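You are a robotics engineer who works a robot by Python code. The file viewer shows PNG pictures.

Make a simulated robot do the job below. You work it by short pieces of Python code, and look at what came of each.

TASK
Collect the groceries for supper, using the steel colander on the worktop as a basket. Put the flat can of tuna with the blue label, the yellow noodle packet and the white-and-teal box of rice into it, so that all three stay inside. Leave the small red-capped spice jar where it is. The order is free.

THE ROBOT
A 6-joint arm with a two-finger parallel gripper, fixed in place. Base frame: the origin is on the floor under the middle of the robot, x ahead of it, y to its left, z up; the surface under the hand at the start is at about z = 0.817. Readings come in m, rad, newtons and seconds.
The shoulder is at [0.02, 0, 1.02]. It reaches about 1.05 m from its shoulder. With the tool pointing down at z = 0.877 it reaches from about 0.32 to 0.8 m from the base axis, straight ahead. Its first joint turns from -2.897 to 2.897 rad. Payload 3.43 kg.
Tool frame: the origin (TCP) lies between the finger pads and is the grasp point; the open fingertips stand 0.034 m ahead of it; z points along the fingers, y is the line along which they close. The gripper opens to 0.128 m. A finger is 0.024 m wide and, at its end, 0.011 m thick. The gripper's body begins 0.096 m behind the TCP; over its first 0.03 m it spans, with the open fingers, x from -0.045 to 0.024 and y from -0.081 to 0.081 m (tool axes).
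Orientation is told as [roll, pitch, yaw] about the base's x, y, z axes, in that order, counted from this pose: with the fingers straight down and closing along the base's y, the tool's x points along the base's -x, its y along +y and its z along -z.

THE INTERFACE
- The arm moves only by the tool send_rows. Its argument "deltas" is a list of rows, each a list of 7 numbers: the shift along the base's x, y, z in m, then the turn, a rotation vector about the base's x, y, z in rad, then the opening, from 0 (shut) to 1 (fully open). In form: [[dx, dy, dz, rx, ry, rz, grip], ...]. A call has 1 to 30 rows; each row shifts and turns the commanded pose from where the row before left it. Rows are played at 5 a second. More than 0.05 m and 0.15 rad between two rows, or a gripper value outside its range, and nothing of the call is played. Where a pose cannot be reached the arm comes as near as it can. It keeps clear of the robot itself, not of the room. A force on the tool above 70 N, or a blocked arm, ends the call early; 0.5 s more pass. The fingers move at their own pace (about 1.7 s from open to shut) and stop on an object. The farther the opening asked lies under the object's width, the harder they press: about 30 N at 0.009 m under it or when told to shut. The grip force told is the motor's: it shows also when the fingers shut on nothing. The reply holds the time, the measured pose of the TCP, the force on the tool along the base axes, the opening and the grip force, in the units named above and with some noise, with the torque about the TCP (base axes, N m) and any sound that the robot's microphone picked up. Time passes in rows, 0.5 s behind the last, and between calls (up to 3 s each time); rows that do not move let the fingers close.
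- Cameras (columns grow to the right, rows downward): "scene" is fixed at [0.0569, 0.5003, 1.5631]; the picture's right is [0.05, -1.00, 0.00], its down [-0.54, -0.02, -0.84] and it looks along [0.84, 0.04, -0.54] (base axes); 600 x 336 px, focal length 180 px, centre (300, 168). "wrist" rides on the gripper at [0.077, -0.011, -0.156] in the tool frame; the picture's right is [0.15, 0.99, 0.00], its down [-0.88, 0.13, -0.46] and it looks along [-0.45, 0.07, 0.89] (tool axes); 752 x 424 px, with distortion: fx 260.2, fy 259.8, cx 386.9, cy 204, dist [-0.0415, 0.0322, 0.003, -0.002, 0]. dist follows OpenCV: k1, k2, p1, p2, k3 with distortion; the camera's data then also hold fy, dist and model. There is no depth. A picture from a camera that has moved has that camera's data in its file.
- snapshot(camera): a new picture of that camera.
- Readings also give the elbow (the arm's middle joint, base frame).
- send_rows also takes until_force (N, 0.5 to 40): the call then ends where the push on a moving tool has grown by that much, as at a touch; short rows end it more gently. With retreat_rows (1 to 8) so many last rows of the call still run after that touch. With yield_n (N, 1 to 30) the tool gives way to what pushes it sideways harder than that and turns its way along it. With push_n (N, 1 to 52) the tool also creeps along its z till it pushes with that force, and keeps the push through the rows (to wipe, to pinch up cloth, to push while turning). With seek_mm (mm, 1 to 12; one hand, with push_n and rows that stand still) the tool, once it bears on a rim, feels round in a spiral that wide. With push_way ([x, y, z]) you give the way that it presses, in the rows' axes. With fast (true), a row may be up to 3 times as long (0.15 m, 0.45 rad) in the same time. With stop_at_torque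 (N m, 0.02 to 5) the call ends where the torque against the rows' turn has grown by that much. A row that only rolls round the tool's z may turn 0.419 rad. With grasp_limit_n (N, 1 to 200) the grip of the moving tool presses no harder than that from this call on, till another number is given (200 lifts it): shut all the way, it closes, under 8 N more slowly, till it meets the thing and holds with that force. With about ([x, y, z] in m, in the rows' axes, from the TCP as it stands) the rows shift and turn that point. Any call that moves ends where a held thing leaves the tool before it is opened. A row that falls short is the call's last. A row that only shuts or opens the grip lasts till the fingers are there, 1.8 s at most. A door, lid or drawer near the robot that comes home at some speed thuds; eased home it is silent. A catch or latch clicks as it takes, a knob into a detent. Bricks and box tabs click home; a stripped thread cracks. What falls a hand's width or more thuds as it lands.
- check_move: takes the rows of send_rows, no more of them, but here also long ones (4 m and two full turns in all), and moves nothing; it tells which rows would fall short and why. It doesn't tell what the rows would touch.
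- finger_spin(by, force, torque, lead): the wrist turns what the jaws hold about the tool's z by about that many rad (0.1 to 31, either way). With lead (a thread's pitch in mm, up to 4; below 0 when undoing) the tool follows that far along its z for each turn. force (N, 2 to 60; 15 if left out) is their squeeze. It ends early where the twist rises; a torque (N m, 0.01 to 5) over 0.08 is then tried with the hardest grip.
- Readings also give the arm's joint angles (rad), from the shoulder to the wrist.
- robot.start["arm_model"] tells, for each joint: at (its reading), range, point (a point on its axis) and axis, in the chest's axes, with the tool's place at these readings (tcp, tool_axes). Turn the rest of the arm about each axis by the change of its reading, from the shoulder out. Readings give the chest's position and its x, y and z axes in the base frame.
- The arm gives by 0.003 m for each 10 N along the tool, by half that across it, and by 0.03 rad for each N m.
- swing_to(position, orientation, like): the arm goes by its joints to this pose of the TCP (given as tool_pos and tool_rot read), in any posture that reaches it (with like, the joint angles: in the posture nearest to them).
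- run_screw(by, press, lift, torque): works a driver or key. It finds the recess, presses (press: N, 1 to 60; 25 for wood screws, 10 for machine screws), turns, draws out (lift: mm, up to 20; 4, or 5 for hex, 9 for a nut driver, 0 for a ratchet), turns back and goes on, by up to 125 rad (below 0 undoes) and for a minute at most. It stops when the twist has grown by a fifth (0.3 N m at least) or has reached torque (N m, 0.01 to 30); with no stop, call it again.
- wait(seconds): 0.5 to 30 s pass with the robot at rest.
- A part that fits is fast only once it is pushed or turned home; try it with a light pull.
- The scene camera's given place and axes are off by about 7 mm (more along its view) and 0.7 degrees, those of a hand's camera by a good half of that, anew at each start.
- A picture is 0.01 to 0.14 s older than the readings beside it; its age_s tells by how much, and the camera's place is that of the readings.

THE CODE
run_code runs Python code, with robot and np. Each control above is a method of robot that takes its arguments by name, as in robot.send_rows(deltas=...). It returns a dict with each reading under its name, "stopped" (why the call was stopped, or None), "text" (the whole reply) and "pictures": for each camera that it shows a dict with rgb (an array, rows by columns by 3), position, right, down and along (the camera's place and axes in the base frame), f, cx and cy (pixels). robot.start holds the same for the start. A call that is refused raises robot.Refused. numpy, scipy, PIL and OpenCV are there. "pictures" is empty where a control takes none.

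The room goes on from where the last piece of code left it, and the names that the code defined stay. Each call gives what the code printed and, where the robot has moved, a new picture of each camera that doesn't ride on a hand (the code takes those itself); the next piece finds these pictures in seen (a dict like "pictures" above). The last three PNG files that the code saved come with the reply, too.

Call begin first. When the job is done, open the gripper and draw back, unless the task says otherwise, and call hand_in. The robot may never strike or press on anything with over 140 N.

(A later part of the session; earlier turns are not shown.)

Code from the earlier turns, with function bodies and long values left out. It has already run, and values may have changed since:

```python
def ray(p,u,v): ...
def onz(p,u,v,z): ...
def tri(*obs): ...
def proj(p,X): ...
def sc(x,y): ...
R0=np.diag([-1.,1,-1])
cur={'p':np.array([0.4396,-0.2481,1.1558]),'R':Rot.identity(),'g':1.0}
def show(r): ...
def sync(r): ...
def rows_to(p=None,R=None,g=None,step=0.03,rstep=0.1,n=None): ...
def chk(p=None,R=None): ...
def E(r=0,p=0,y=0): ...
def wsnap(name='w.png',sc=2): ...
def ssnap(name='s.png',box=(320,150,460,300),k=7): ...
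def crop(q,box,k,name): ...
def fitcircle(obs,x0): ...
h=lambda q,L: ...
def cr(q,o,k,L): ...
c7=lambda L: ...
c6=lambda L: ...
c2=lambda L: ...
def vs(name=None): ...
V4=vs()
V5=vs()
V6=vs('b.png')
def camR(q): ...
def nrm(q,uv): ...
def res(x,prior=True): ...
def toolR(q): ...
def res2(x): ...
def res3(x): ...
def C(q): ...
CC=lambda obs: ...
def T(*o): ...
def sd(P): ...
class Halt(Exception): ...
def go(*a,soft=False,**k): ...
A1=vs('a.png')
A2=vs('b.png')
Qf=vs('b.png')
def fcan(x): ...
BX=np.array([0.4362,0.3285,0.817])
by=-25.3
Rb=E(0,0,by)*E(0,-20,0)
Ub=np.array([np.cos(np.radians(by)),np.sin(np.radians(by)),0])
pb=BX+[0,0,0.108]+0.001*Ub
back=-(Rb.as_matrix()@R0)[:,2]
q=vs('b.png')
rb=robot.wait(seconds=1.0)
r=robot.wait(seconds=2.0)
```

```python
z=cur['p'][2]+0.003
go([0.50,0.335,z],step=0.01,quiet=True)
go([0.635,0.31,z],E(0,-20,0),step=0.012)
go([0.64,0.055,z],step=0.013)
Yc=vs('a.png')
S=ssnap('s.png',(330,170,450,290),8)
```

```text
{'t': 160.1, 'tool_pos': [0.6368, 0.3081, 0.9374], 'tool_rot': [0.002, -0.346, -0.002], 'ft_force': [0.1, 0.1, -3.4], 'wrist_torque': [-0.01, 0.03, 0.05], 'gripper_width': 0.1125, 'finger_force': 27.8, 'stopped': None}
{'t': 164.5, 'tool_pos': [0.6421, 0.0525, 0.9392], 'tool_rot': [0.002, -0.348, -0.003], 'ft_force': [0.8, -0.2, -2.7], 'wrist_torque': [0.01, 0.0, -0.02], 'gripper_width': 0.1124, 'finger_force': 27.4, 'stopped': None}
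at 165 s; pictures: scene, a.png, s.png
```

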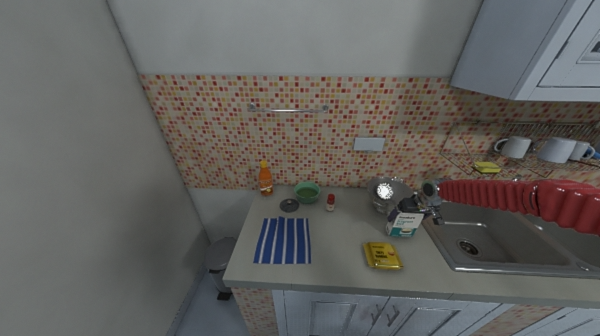

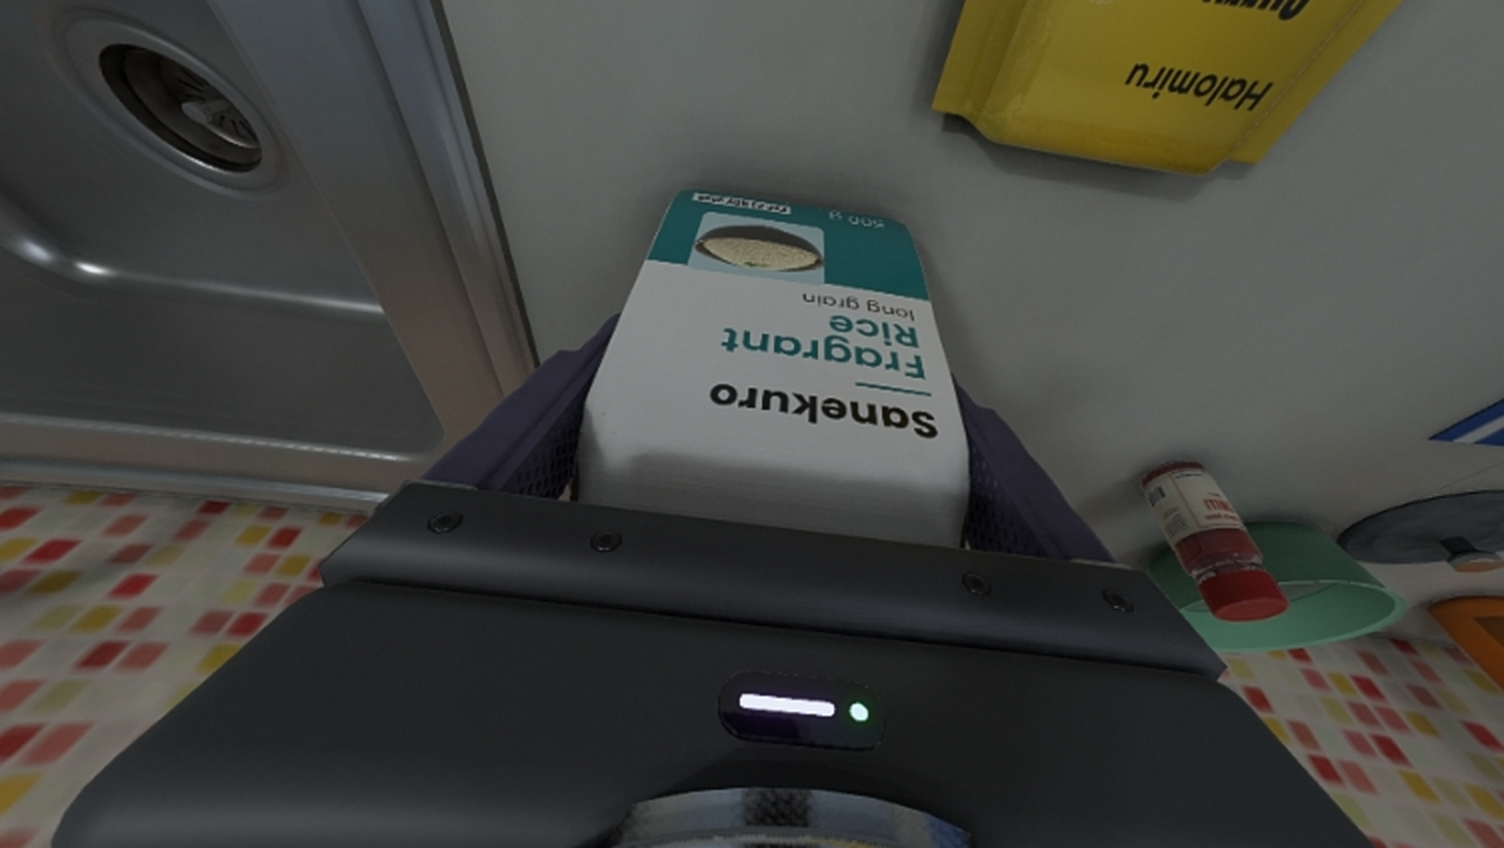

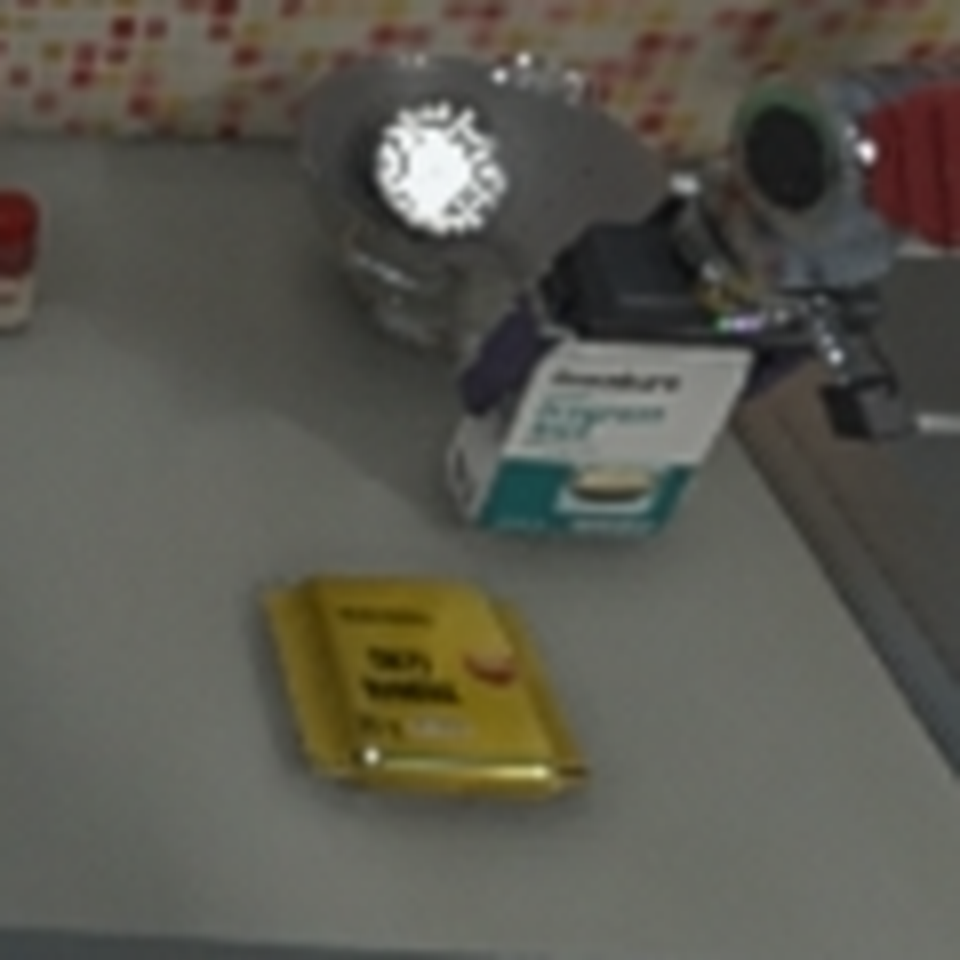

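```python
go([0.645,0.056,1.074],step=0.01)
chk([0.824,0.056,1.074])
go([0.824,0.056,1.074],step=0.011)
Yd=vs('a.png')
go([0.824,0.056,0.995],step=0.008,until_force=2.5)
Ye=vs('b.png')
S=ssnap('s.png',(350,140,450,230),10)
```

```text
{'t': 168.2, 'tool_pos': [0.6484, 0.054, 1.0749], 'tool_rot': [0.002, -0.346, -0.003], 'ft_force': [-0.4, -0.2, -3.3], 'wrist_torque': [0.0, -0.03, -0.02], 'gripper_width': 0.1124, 'finger_force': 27.6, 'stopped': None}
every row is in reach
{'t': 172.1, 'tool_pos': [0.8283, 0.055, 1.073], 'tool_rot': [0.002, -0.346, -0.003], 'ft_force': [0.3, -0.4, -2.9], 'wrist_torque': [-0.01, 0.02, 0.04], 'gripper_width': 0.1124, 'finger_force': 27.4, 'stopped': None}
{'t': 176.2, 'tool_pos': [0.826, 0.0544, 0.9949], 'tool_rot': [0.002, -0.348, -0.003], 'ft_force': [0.7, 0.1, -3.2], 'wrist_torque': [0.01, 0.02, 0.0], 'gripper_width': 0.1124, 'finger_force': 26.6, 'stopped': None}
at 177 s; pictures: scene, a.png, b.png, s.png
```

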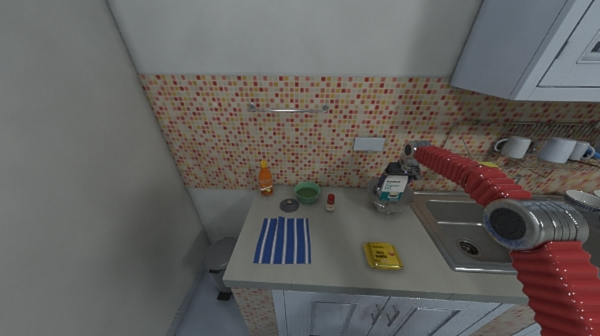

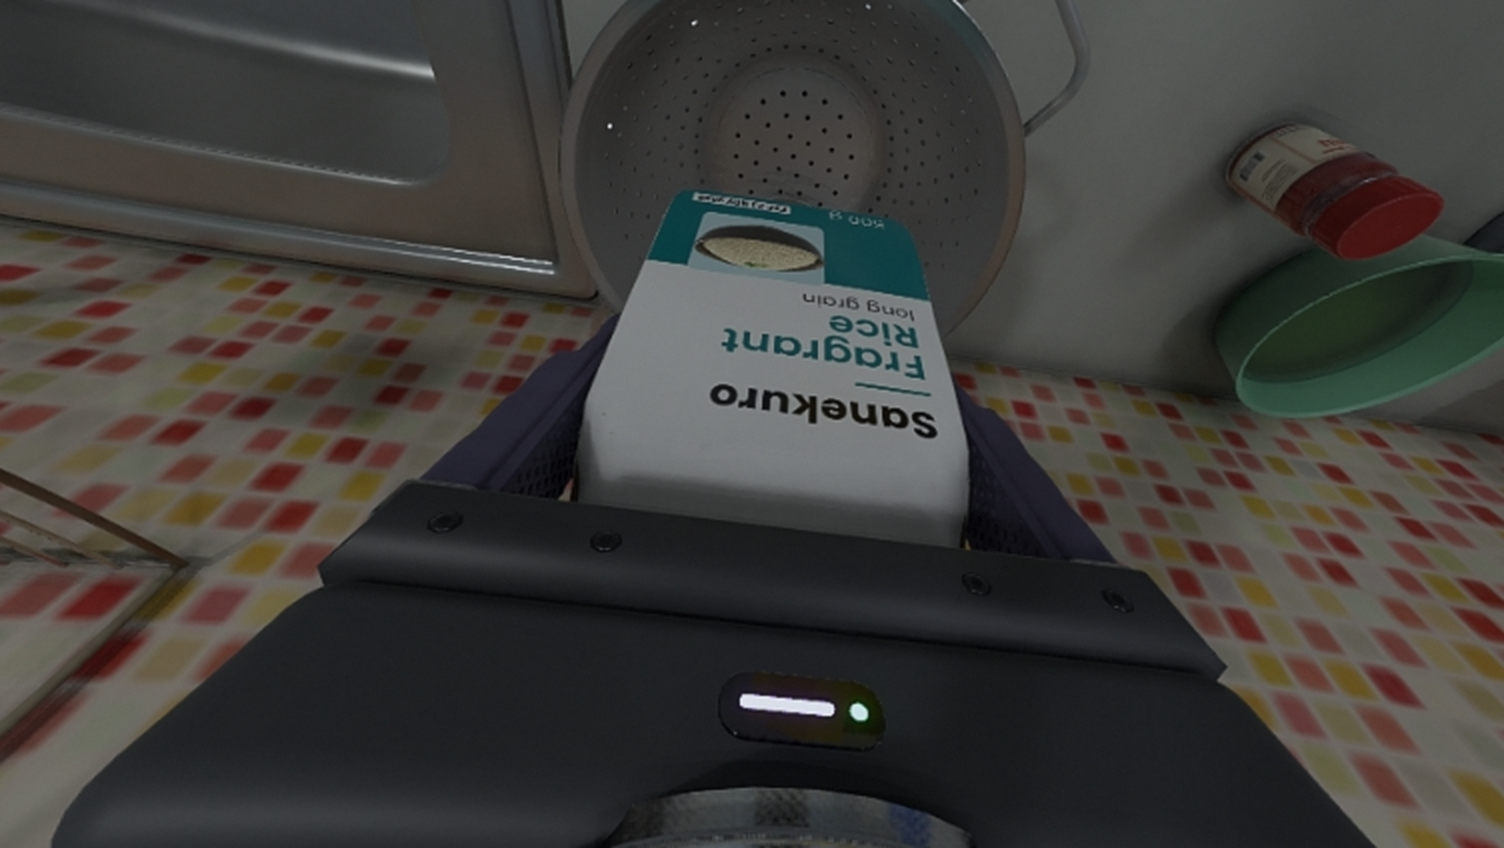

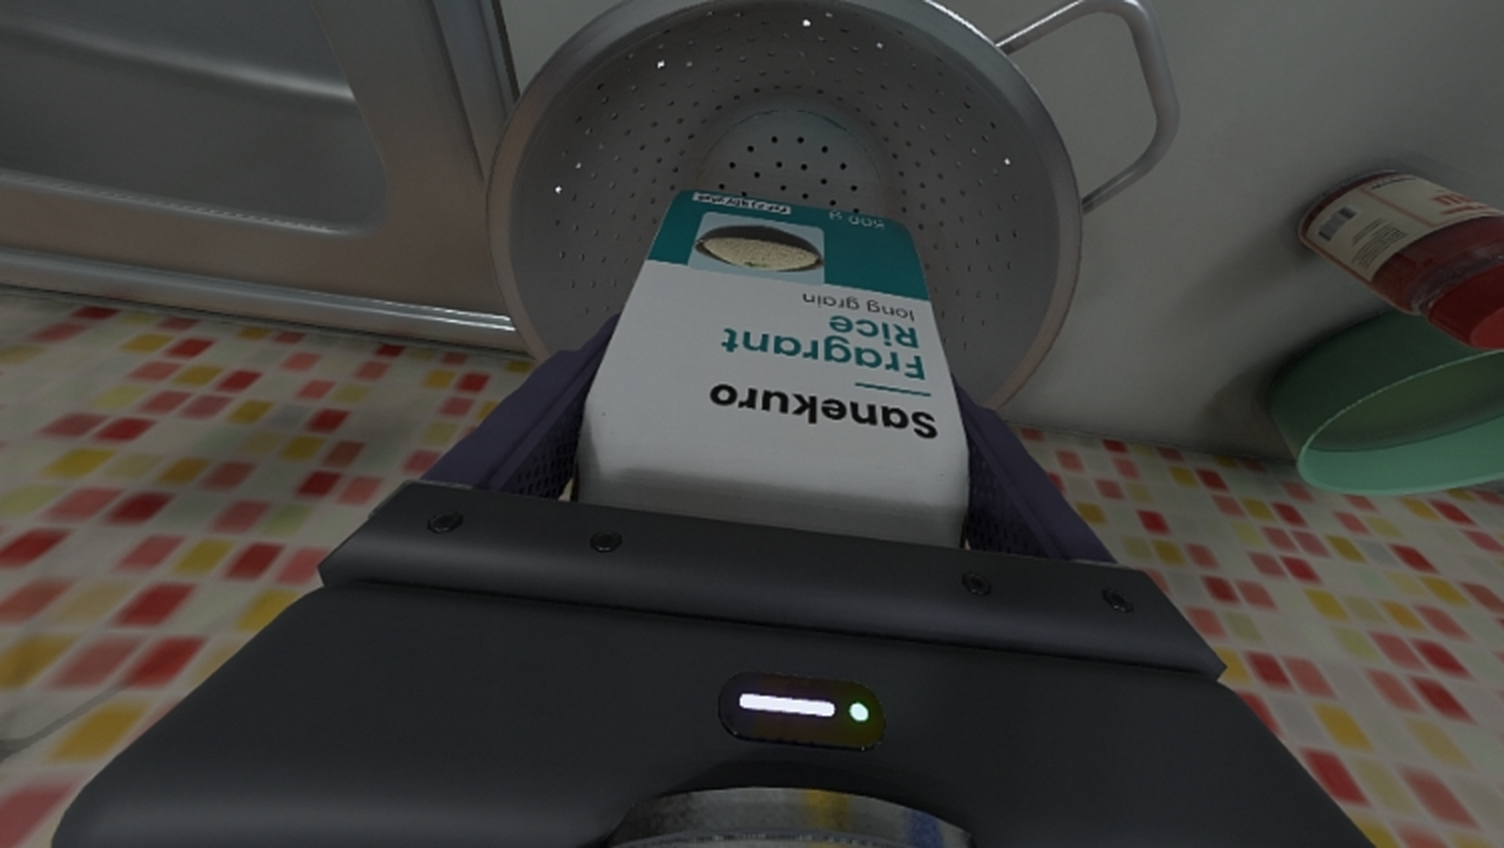

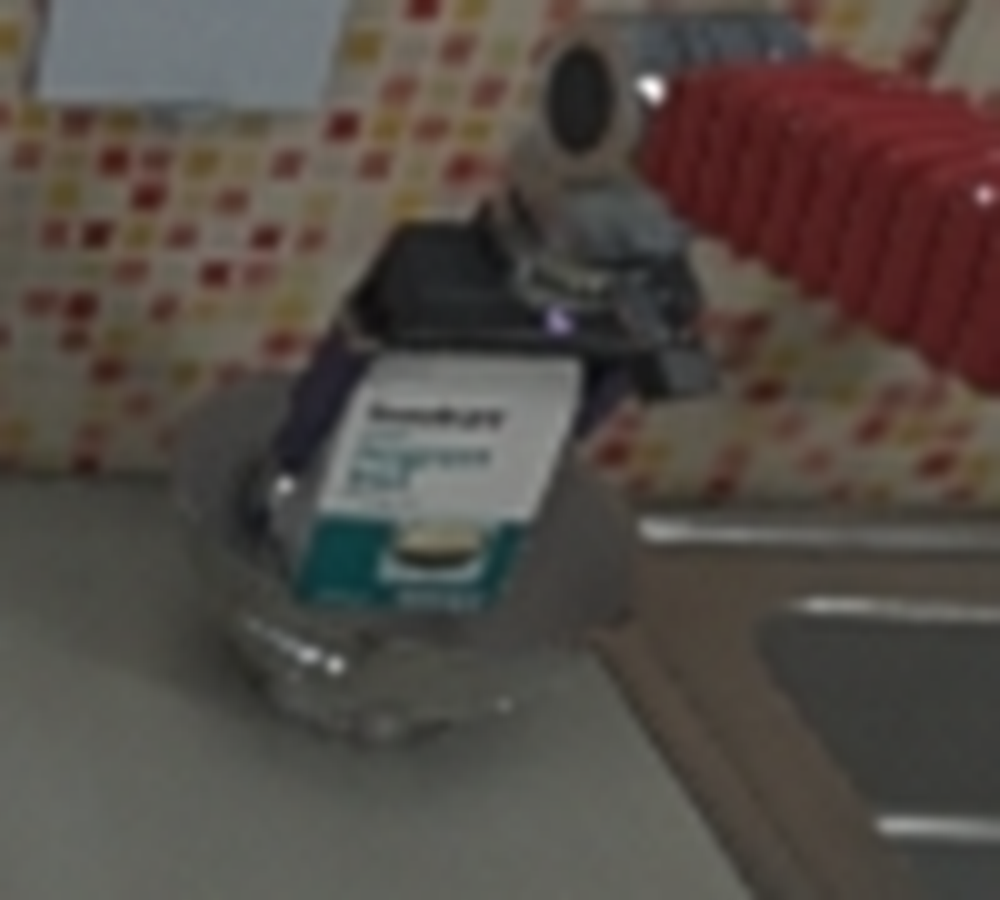

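```python
zb=Ye['tp'][2]-0.108
a=onz(C(Ye),681/2-.5,190/2-.5,zb);b=onz(C(Ye),907/2-.5,223/2-.5,zb);print(a,b,(a+b)/2)
print('centre',onz(C(Yd),793/2-.5,147/2-.5,0.841), onz(C(Ye),797/2-.5,186/2-.5,0.841))
```

```text
[0.80466537 0.00133063 0.8871    ] [0.80373587 0.10817324 0.8871    ] [0.80420062 0.05475193 0.8871    ]
centre [0.82461254 0.052556   0.841     ] [0.81436039 0.05613541 0.841     ]
at 177 s; pictures: none, as the robot has not moved
```

```python
print(onz(C(Ye),787/2-.5,140/2-.5,0.841),onz(C(Yd),793.5/2-.5,93/2-.5,0.841),onz(C(Qf),796.5/2-.5,87/2-.5,0.841))
go([0.8245,0.055,0.968],step=0.004,until_force=2,soft=True)
r=go([0.8255,0.055,0.945],step=0.0015,until_force=2.5,soft=True)
r=robot.wait(seconds=1.0); show(r)
Yf=vs('b.png')
```

```text
[0.7915424  0.04724863 0.841     ] [0.79274898 0.04779499 0.841     ] [0.79276835 0.04812715 0.841     ]
**  t: 178.6
tool_pos: [0.8278, 0.0525, 0.977]
tool_rot: [0.002, -0.346, -0.003]
ft_force: [0.0, 0.1, -4.2]
wrist_torque: [0.03, 0.0, 0.0]
gripper_width: 0.1124
finger_force: 27.2
joint angles: [-0.073, 0.836, 0.0, 0.941, -0.028, 1.021, 0.087]
elbow: [0.3366, 0.0245, 1.2578]
joints allow a turn about the tool's z of: [2.793, -2.967]
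chest position: [0.0001, -0.0, 1.0188]
chest axes: [[1.0, 0.0, -0.0006], [0.0, 1.0, 0.0], [0.0006, 0.0, 1.0]]
stopped in row 6: the force on the tool changed by as much as was asked; the commanded pose now lies on the row's line, as far along as the tool got
**  t: 182.6
tool_pos: [0.8258, 0.0546, 0.9538]
tool_rot: [0.001, -0.346, -0.002]
ft_force: [-0.4, -2.4, -1.9]
wrist_torque: [-0.05, 0.06, 0.04]
gripper_width: 0.1124
finger_force: 27.3
joint angles: [-0.077, 0.845, 0.0, 0.979, -0.033, 0.974, 0.093]
elbow: [0.3421, 0.0265, 1.2552]
joints allow a turn about the tool's z of: [2.793, -2.967]
chest position: [0.0001, -0.0, 1.0188]
chest axes: [[1.0, 0.0, -0.0006], [0.0, 1.0, 0.0], [0.0006, 0.0, 1.0]]
stopped in row 18: the force on the tool changed by as much as was asked; the commanded pose now lies on the row's line, as far along as the tool got
{'t': 183.6, 'tool_pos': [0.8258, 0.0546, 0.9538], 'tool_rot': [-0.003, -0.346, -0.002], 'ft_force': [1.2, -2.4, -2.0], 'wrist_torque': [-0.06, 0.07, 0.05], 'gripper_width': 0.1124, 'finger_force': 27.6, 'stopped': None}
at 184 s; pictures: scene, b.png
```

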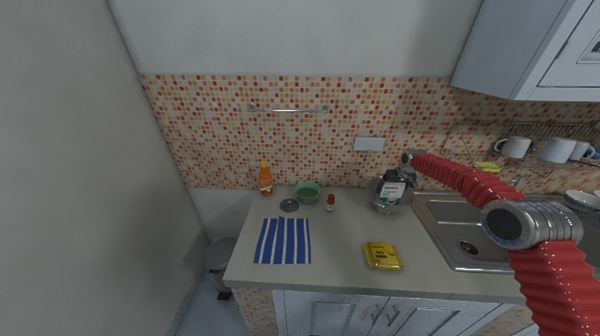

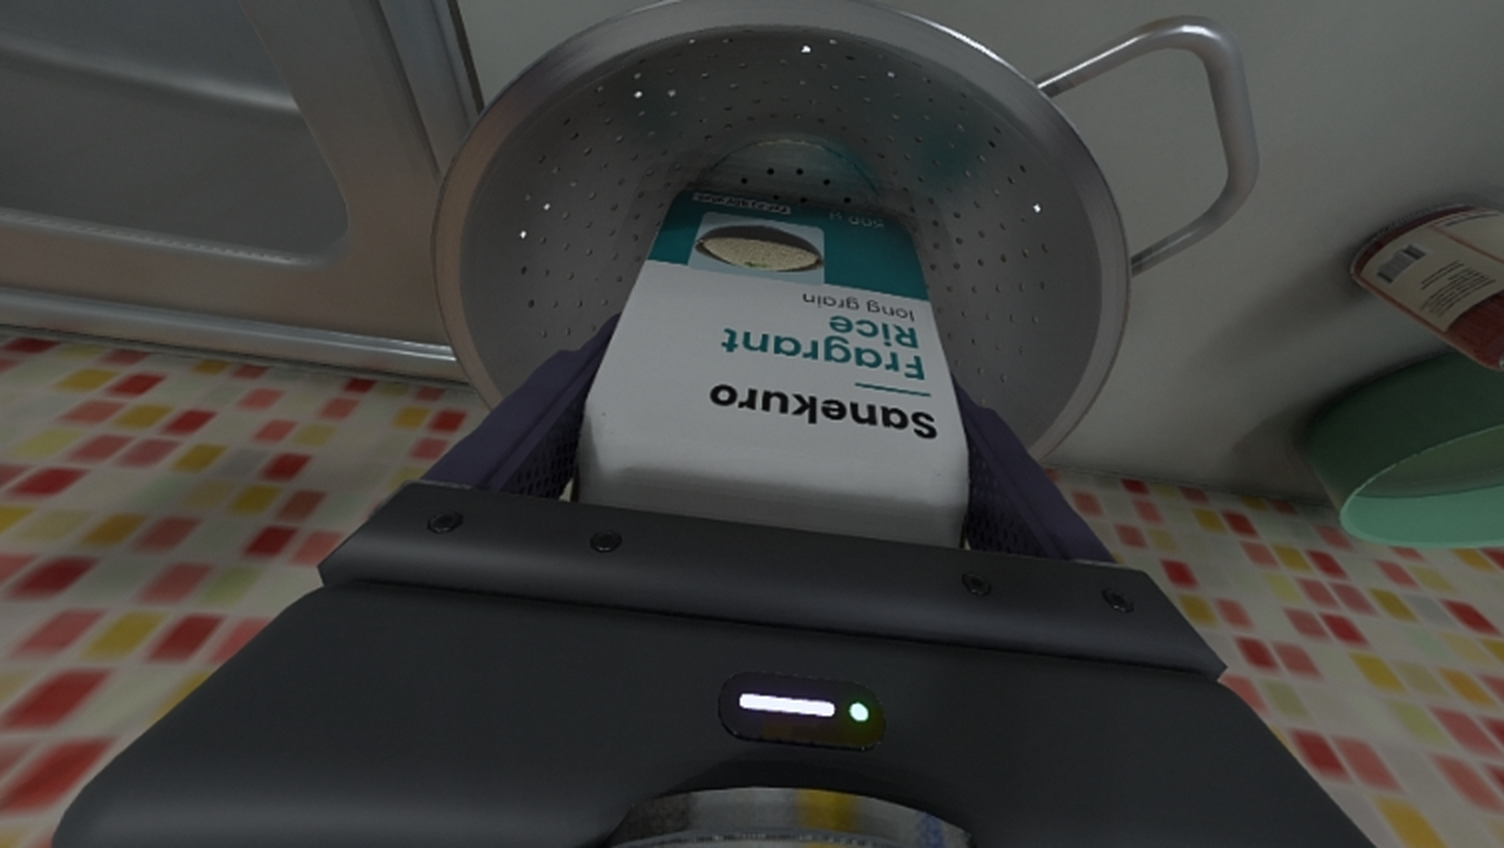

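```python
for i in range(5):
    f=np.array(r['ft_force'])
    d=np.array([np.clip(f[0]*0.0007,-.001,.001),np.clip(f[1]*0.0006,-.0015,.0015),-0.0007 if f[2]<-0.5 else 0])
    go(cur['p']+d,n=1,quiet=True)
    r=robot.wait(seconds=1.0); print(r['tool_pos'],r['ft_force'],r['wrist_torque'])
    f=np.array(r['ft_force'])
    if f[2]>-0.5 and np.hypot(f[0],f[1])<1.2: break
```

```text
[0.8281, 0.0533, 0.9542] [-0.3, -0.2, -3.8] [0.02, 0.03, 0.01]
[0.8279, 0.0531, 0.954] [0.5, -0.5, -0.8] [-0.01, -0.04, -0.02]
[0.8279, 0.0531, 0.954] [0.6, -0.4, -1.4] [-0.06, -0.05, 0.02]
[0.8283, 0.0531, 0.9538] [1.0, 0.4, 1.5] [-0.02, 0.07, 0.01]
at 190 s; pictures: scene
```

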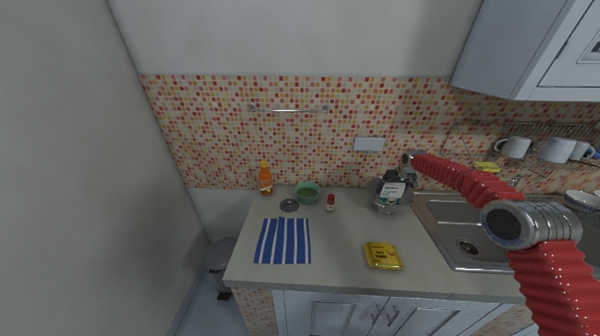

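```python
for w in (0.108,0.112,0.117,0.122):
    r=go(g=w/0.128,n=2,quiet=True,soft=True); print(w,r['gripper_width'],r['finger_force'],r['ft_force'])
Yg=vs()
r=go(g=1.0,n=3,soft=True)
r=robot.wait(seconds=1.5); show(r)
Yh=vs('b.png')
```

```text
0.108 0.1126 16.5 [0.0, 0.0, 0.7]
0.112 0.1135 6.0 [1.5, -0.8, 2.1]
0.117 0.1172 0.2 [-0.1, 0.1, 0.2]
0.122 0.1218 0.0 [-0.4, 0.4, 0.3]
{'t': 195.7, 'tool_pos': [0.8279, 0.0532, 0.9538], 'tool_rot': [0.002, -0.347, -0.001], 'ft_force': [-0.2, -0.9, 1.1], 'wrist_torque': [0.0, 0.0, 0.0], 'gripper_width': 0.1279, 'finger_force': 0.0, 'stopped': None}
{'t': 197.2, 'tool_pos': [0.8278, 0.0532, 0.9538], 'tool_rot': [0.002, -0.347, -0.001], 'ft_force': [-0.3, -0.4, 0.2], 'wrist_torque': [-0.01, -0.02, -0.02], 'gripper_width': 0.1279, 'finger_force': 0.0, 'stopped': None}
at 198 s; pictures: scene, b.png
```

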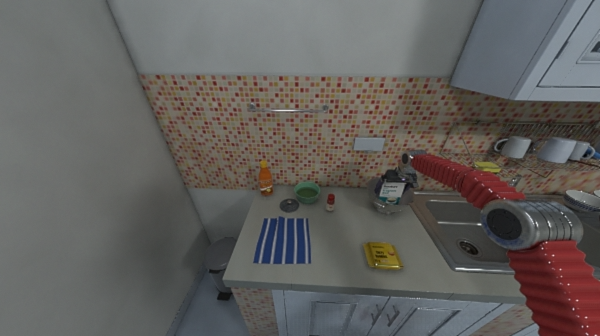

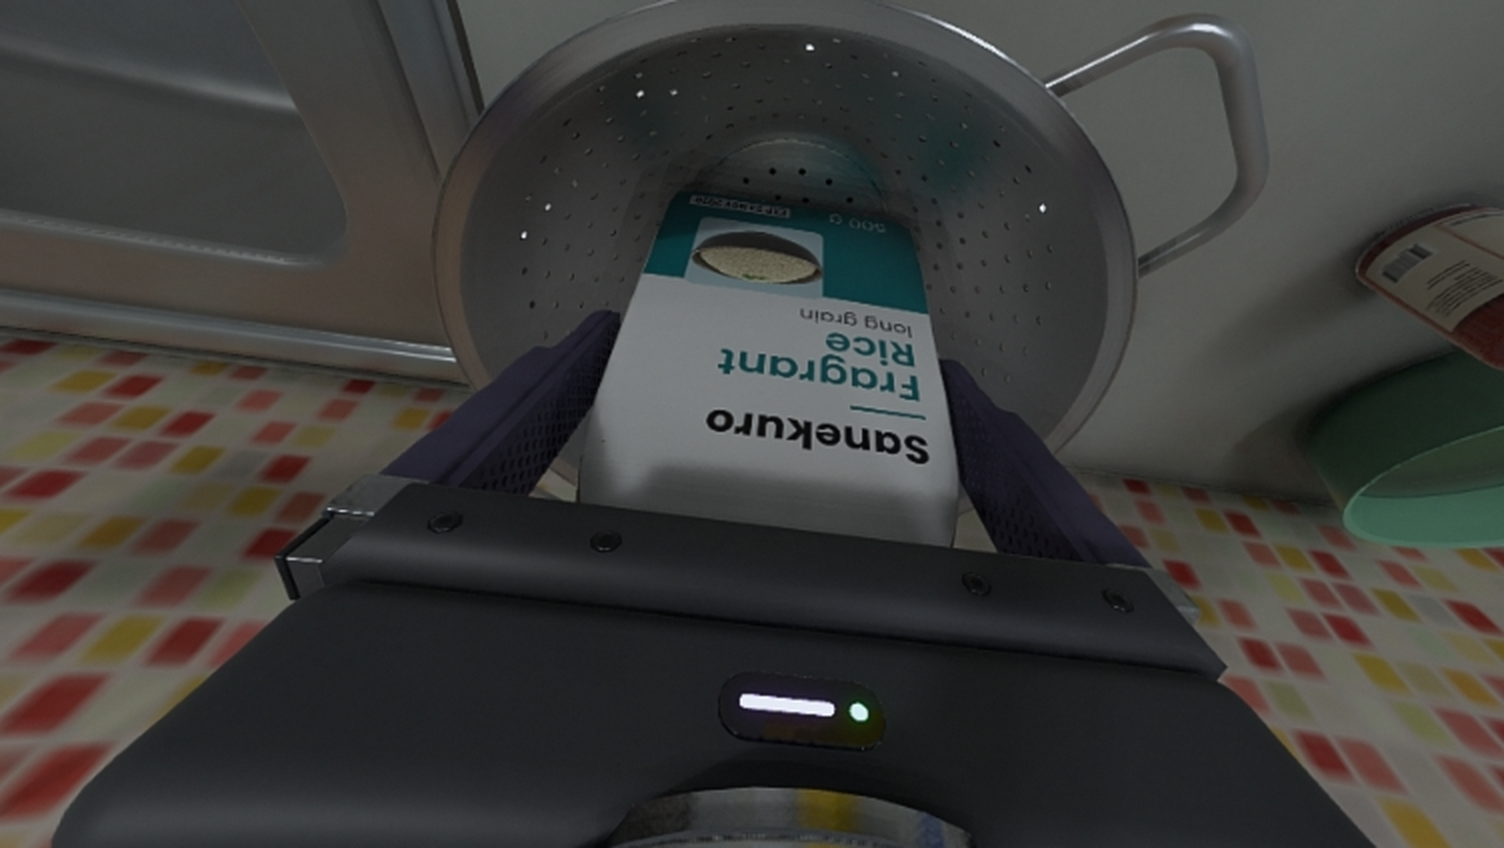

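```python
back=-(cur['R'].as_matrix()@R0)[:,2]
go(cur['p']+0.13*back,step=0.01)
Z1=vs('a.png')
go([0.79,0.055,1.10],E(0,-14,0),quiet=True)
Z2=vs()
go([0.76,-0.02,1.10],E(0,-12,0)*E(0,0,75))
Z3=vs('b.png')
go([0.60,0.17,1.05],E(0,0,90),quiet=True)
go([0.522,0.16,0.95],E(0,0,90))
Z4=vs('c.png')
```

```text
{'t': 201.0, 'tool_pos': [0.785, 0.0533, 1.0722], 'tool_rot': [0.002, -0.347, -0.001], 'ft_force': [1.4, 0.6, -0.1], 'wrist_torque': [-0.04, -0.02, -0.01], 'gripper_width': 0.1279, 'finger_force': 0.0, 'stopped': None}
{'t': 206.5, 'tool_pos': [0.76, -0.0207, 1.1], 'tool_rot': [-0.2, -0.055, 1.318], 'ft_force': [-0.3, 0.0, 0.8], 'wrist_torque': [-0.01, -0.02, -0.01], 'gripper_width': 0.1279, 'finger_force': 0.1, 'stopped': None}
{'t': 210.9, 'tool_pos': [0.5213, 0.1603, 0.9493], 'tool_rot': [0.001, -0.002, 1.574], 'ft_force': [-0.5, 0.2, 0.9], 'wrist_torque': [0.0, 0.04, -0.02], 'gripper_width': 0.1279, 'finger_force': 0.0, 'stopped': None}
at 211 s; pictures: scene, a.png, b.png, c.png
```

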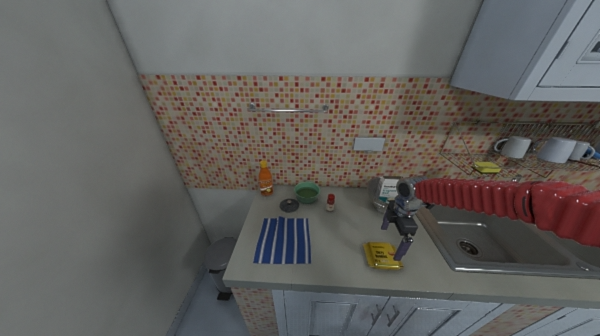

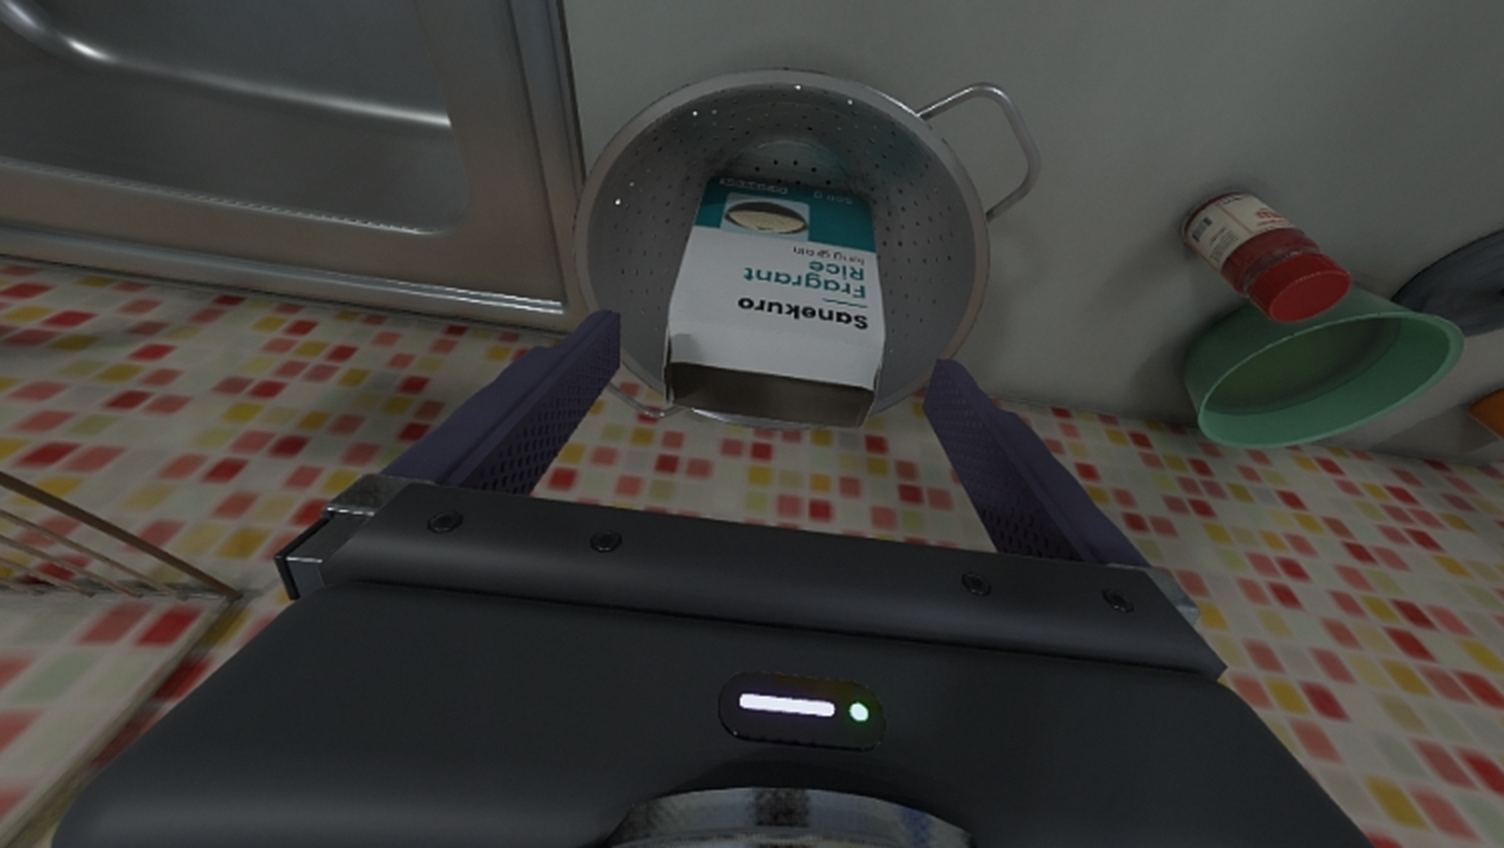

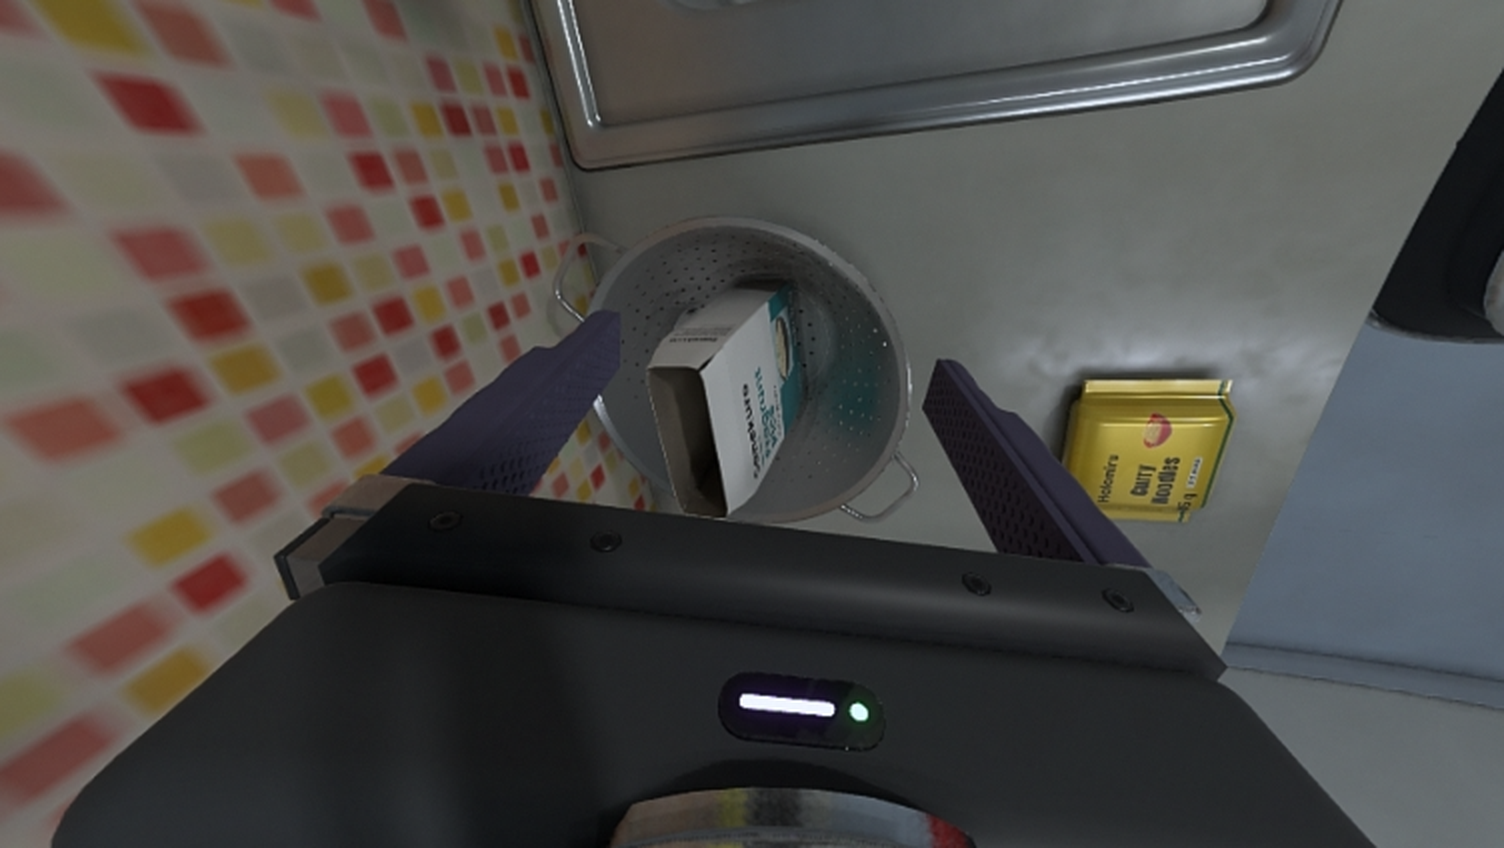

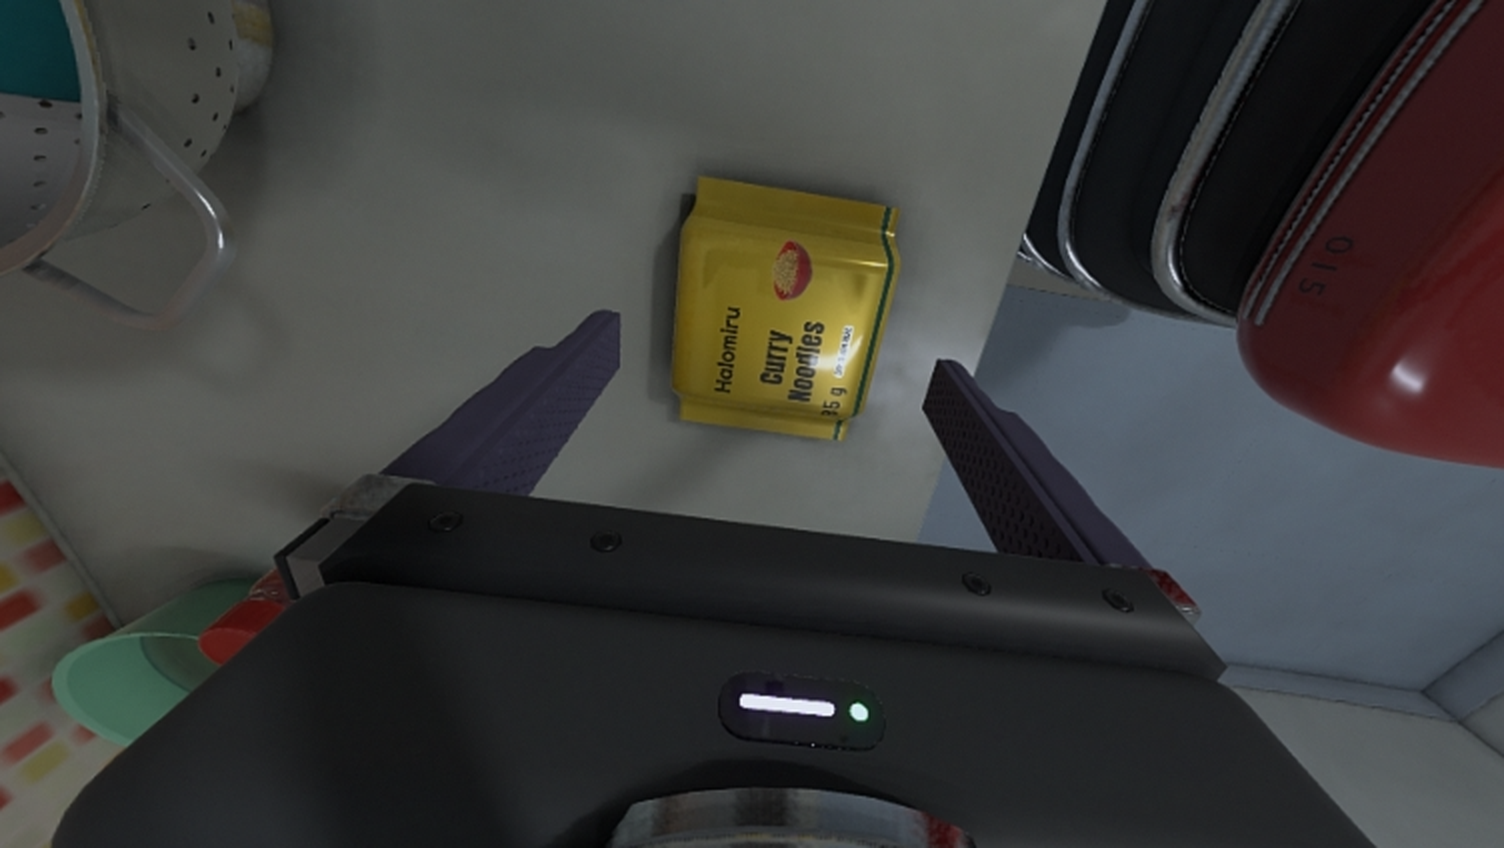

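```python
print('box top near -y',T((Z1,671,362),(Z3,703,370)),'near +y',T((Z1,874,391),(Z3,728,517)),'far -y',T((Z1,674,405),(Z3,650,369)))
print('box bottom near -y',T((Z1,711,178),(Z3,793,285),(Yh,678,193)))
n1=T((Z4,699,177),(V4,811,313),(V5,826,347),(A1,849,348),(V6,795,418),(Yc,931,108));n2=T((Z4,899,209),(V4,684,295),(V5,733,222),(A1,887,180),(V6,825,257))
n3=T((Z4,843,440),(V4,699,98),(V5,937,61),(A1,1127,220),(V6,1067,293));n4=T((Z4,680,420),(V4,846,122),(V5,1017,220),(A1,1058,381),(Yc,1256,165))
for n in (n1,n2,n3,n4): print(n)
for uv in [(681,232),(672,388),(901,262),(862,415)]: print(onz(C(Z4),uv[0]/2-.5,uv[1]/2-.5,0.834).round(4))
print(T((Z4,792,269),(A1,933,287),(A2,789,476),(V6,875,361),(Z3,1157,430)))
```

```text
box top near -y (array([0.8231, 0.0049, 1.0181]), [0.0009, 0.0009]) near +y (array([0.8241, 0.1035, 1.019 ]), [0.0002, 0.0002]) far -y (array([0.8561, 0.0053, 1.0148]), [0.0013, 0.0013])
box bottom near -y (array([0.8023, 0.0014, 0.8606]), [0.001, 0.0006, 0.0004])
(array([0.571 , 0.1004, 0.8293]), [0.0003, 0.0002, 0.0004, 0.0013, 0.0017, 0.0014])
(array([0.4684, 0.1001, 0.8321]), [0.0003, 0.0015, 0.0015, 0.0003, 0.0018])
(array([0.4678, 0.2407, 0.831 ]), [0.0008, 0.0009, 0.0021, 0.0015, 0.0016])
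(array([0.5706, 0.2412, 0.8322]), [0.0011, 0.0006, 0.0001, 0.0015, 0.0019])
[0.5772 0.128  0.834 ]
[0.5763 0.218  0.834 ]
[0.4609 0.1258 0.834 ]
[0.4609 0.219  0.834 ]
(array([0.5184, 0.1355, 0.8498]), [0.0005, 0.0011, 0.0007, 0.0007, 0.0005])
at 211 s; pictures: none, as the robot has not moved
```

```python
CX,CY=0.8303,0.0538
def pk(kind):
    P=[]
    if kind=='box':
        for u in np.linspace(-.0705,.0705,30):
            for n in (-.0165,.0165): P+=[(u,.0575,n),(u,0,n)]
    else:
        for u in (-.0705,.0705): P+=[(u,.0515,-.0025),(u,0,-.0025)]
        for u in np.linspace(-.05,.05,22):
            for y,n in ((.0575,-.009),(.0575,.009),(.05,-.0165),(.05,.0165)): P.append((u,y,n))
    return np.array(P)
def place(P,d,z,th):
    t=np.radians(th);return np.c_[d+P[:,0]*np.cos(t)-P[:,2]*np.sin(t),P[:,1],z+P[:,0]*np.sin(t)+P[:,2]*np.cos(t)]
def boxclear(Q): return (Q[:,0]-(0.0235-(Q[:,2]-0.847)*0.077)).min()
for kind in ('hull','box'):
  P=pk(kind)
  for th in (45,50,55,60,65,70,75,80,85,90):
    best=None
    for d in np.arange(0.03,0.1,0.001):
        if best and False: break
        lo,hi=0.88,1.05
        for _ in range(12):
            m=(lo+hi)/2
            if sd(place(P,d,m,th)).min()>0: hi=m
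            else: lo=m
        Q=place(P,d,hi,th)
        if boxclear(Q)>0 and (best is None or hi<best[1]): best=(d,hi,boxclear(Q),sd(Q[P[:,0]>0]).min(),sd(Q[P[:,0]<-0.04]).min())
    print(kind,th,np.round(best,4))
```

```text
hull 45 [6.900e-02 9.352e-01 2.000e-04 0.000e+00 2.240e-02]
hull 50 [0.066  0.927  0.001  0.     0.0167]
hull 55 [6.300e-02 9.183e-01 4.000e-04 0.000e+00 9.400e-03]
hull 60 [6.100e-02 9.089e-01 3.000e-04 5.000e-04 0.000e+00]
hull 65 [5.800e-02 9.122e-01 5.000e-04 7.500e-03 0.000e+00]
hull 70 [0.055  0.9152 0.001  0.0141 0.    ]
hull 75 [5.100e-02 9.174e-01 7.000e-04 1.910e-02 0.000e+00]
hull 80 [4.700e-02 9.191e-01 6.000e-04 2.300e-02 0.000e+00]
hull 85 [4.300e-02 9.207e-01 7.000e-04 2.680e-02 0.000e+00]
hull 90 [3.90e-02 9.22e-01 9.00e-04 3.04e-02 0.00e+00]
box 45 [0.081  0.9502 0.001  0.     0.0159]
box 50 [7.80e-02 9.47e-01 9.00e-04 0.00e+00 1.42e-02]
box 55 [0.075  0.9415 0.0011 0.     0.0091]
box 60 [7.100e-02 9.318e-01 4.000e-04 0.000e+00 6.000e-04]
box 65 [0.066  0.9333 0.     0.0055 0.    ]
box 70 [0.061  0.9353 0.     0.0112 0.    ]
box 75 [5.600e-02 9.368e-01 3.000e-04 1.600e-02 0.000e+00]
box 80 [5.100e-02 9.377e-01 9.000e-04 2.020e-02 0.000e+00]
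box 85 [4.500e-02 9.373e-01 6.000e-04 2.480e-02 0.000e+00]
box 90 [3.900e-02 9.363e-01 4.000e-04 2.920e-02 0.000e+00]
at 211 s; pictures: none, as the robot has not moved
```

```python
al=70;a_=np.radians(al);NC=np.array([0.5191,0.1706,0.817+0.0165])
tc=np.array([0.012,-0.0105])+0.012*np.array([-np.cos(a_),np.sin(a_)])+0.034*np.array([np.sin(a_),np.cos(a_)]);print(tc)
Rn=E(0,0,90.2)*E(0,al,0); pn=NC+[0,tc[0],tc[1]]
def npose(d,z,th,yaw=175.5):
    t=np.radians(th);dd=d+tc[0]*np.cos(t)-tc[1]*np.sin(t);zz=z+tc[0]*np.sin(t)+tc[1]*np.cos(t)
    return np.array([CX+dd*np.cos(np.radians(yaw)),CY+dd*np.sin(np.radians(yaw)),zz]),E(0,0,yaw)*E(0,al-th,0)
path=[(pn+[0,0,0.09],Rn),(pn,Rn),(pn+[0,0,0.03],Rn),(np.array([0.54,0.19,0.96]),E(0,0,90)*E(0,10,0)),(np.array([0.58,0.12,0.96]),E(0,0,135)*E(0,10,0)),(np.array([0.60,0.09,0.96]),E(0,0,175.5)*E(0,10,0)),(np.array([0.61,0.07,1.07]),E(0,0,175.5)*E(0,10,0)),npose(0.075,1.03,60),npose(0.068,0.98,67),npose(0.062,0.94,73),npose(0.062,0.915,73)]
rows=[];p_,R_=cur['p'],cur['R']
for p1,R1 in path:
    rows.append([*map(float,p1-p_),*map(float,(R1*R_.inv()).as_rotvec()),1.0]);p_,R_=p1,R1;print(p1.round(4))
print(robot.check_move(deltas=rows)['text'])
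```

```text
[0.03984531 0.012405  ]
[0.5191 0.2104 0.9359]
[0.5191 0.2104 0.8459]
[0.5191 0.2104 0.8759]
[0.54 0.19 0.96]
[0.58 0.12 0.96]
[0.6  0.09 0.96]
[0.61 0.07 1.07]
[0.7464 0.0604 1.0707]
[0.7584 0.0595 1.0215]
[0.7687 0.0586 0.9817]
[0.7687 0.0586 0.9567]
every row is in reach
at 211 s; pictures: scene
```

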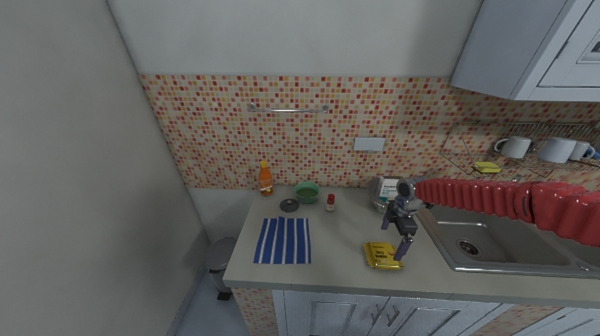

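```python
go(pn+[0,0,0.09],Rn,rstep=0.08)
r=go(pn+[0,0,0.04],step=0.01); print(r['text'])
N1=vs('a.png')
S=ssnap('s.png',(260,170,440,300),6)
```

```text
{'t': 215.0, 'tool_pos': [0.5199, 0.211, 0.9361], 'tool_rot': [0.015, 1.218, 1.582], 'ft_force': [-0.6, 0.1, -1.0], 'wrist_torque': [0.0, 0.02, 0.0], 'gripper_width': 0.1279, 'finger_force': 0.2, 'stopped': None}
{'t': 216.4, 'tool_pos': [0.5201, 0.2116, 0.8861], 'tool_rot': [0.015, 1.218, 1.582], 'ft_force': [0.1, -0.2, 0.1], 'wrist_torque': [0.02, 0.02, 0.01], 'gripper_width': 0.1279, 'finger_force': 0.1, 'stopped': None}
t: 216.4
tool_pos: [0.5201, 0.2116, 0.8861]
tool_rot: [0.015, 1.218, 1.582]
ft_force: [0.1, -0.2, 0.1]
wrist_torque: [0.02, 0.02, 0.01]
gripper_width: 0.1279
finger_force: 0.1
joint angles: [-0.728, 0.956, 0.0, 1.358, -0.799, 1.803, -0.602]
elbow: [0.2818, 0.2323, 1.2161]
joints allow a turn about the tool's z of: [3.491, -2.269]
chest position: [-0.0001, -0.0, 1.0188]
chest axes: [[1.0, 0.0, -0.0004], [0.0, 1.0, -0.0001], [0.0004, 0.0001, 1.0]]
at 217 s; pictures: scene, a.png, s.png
```

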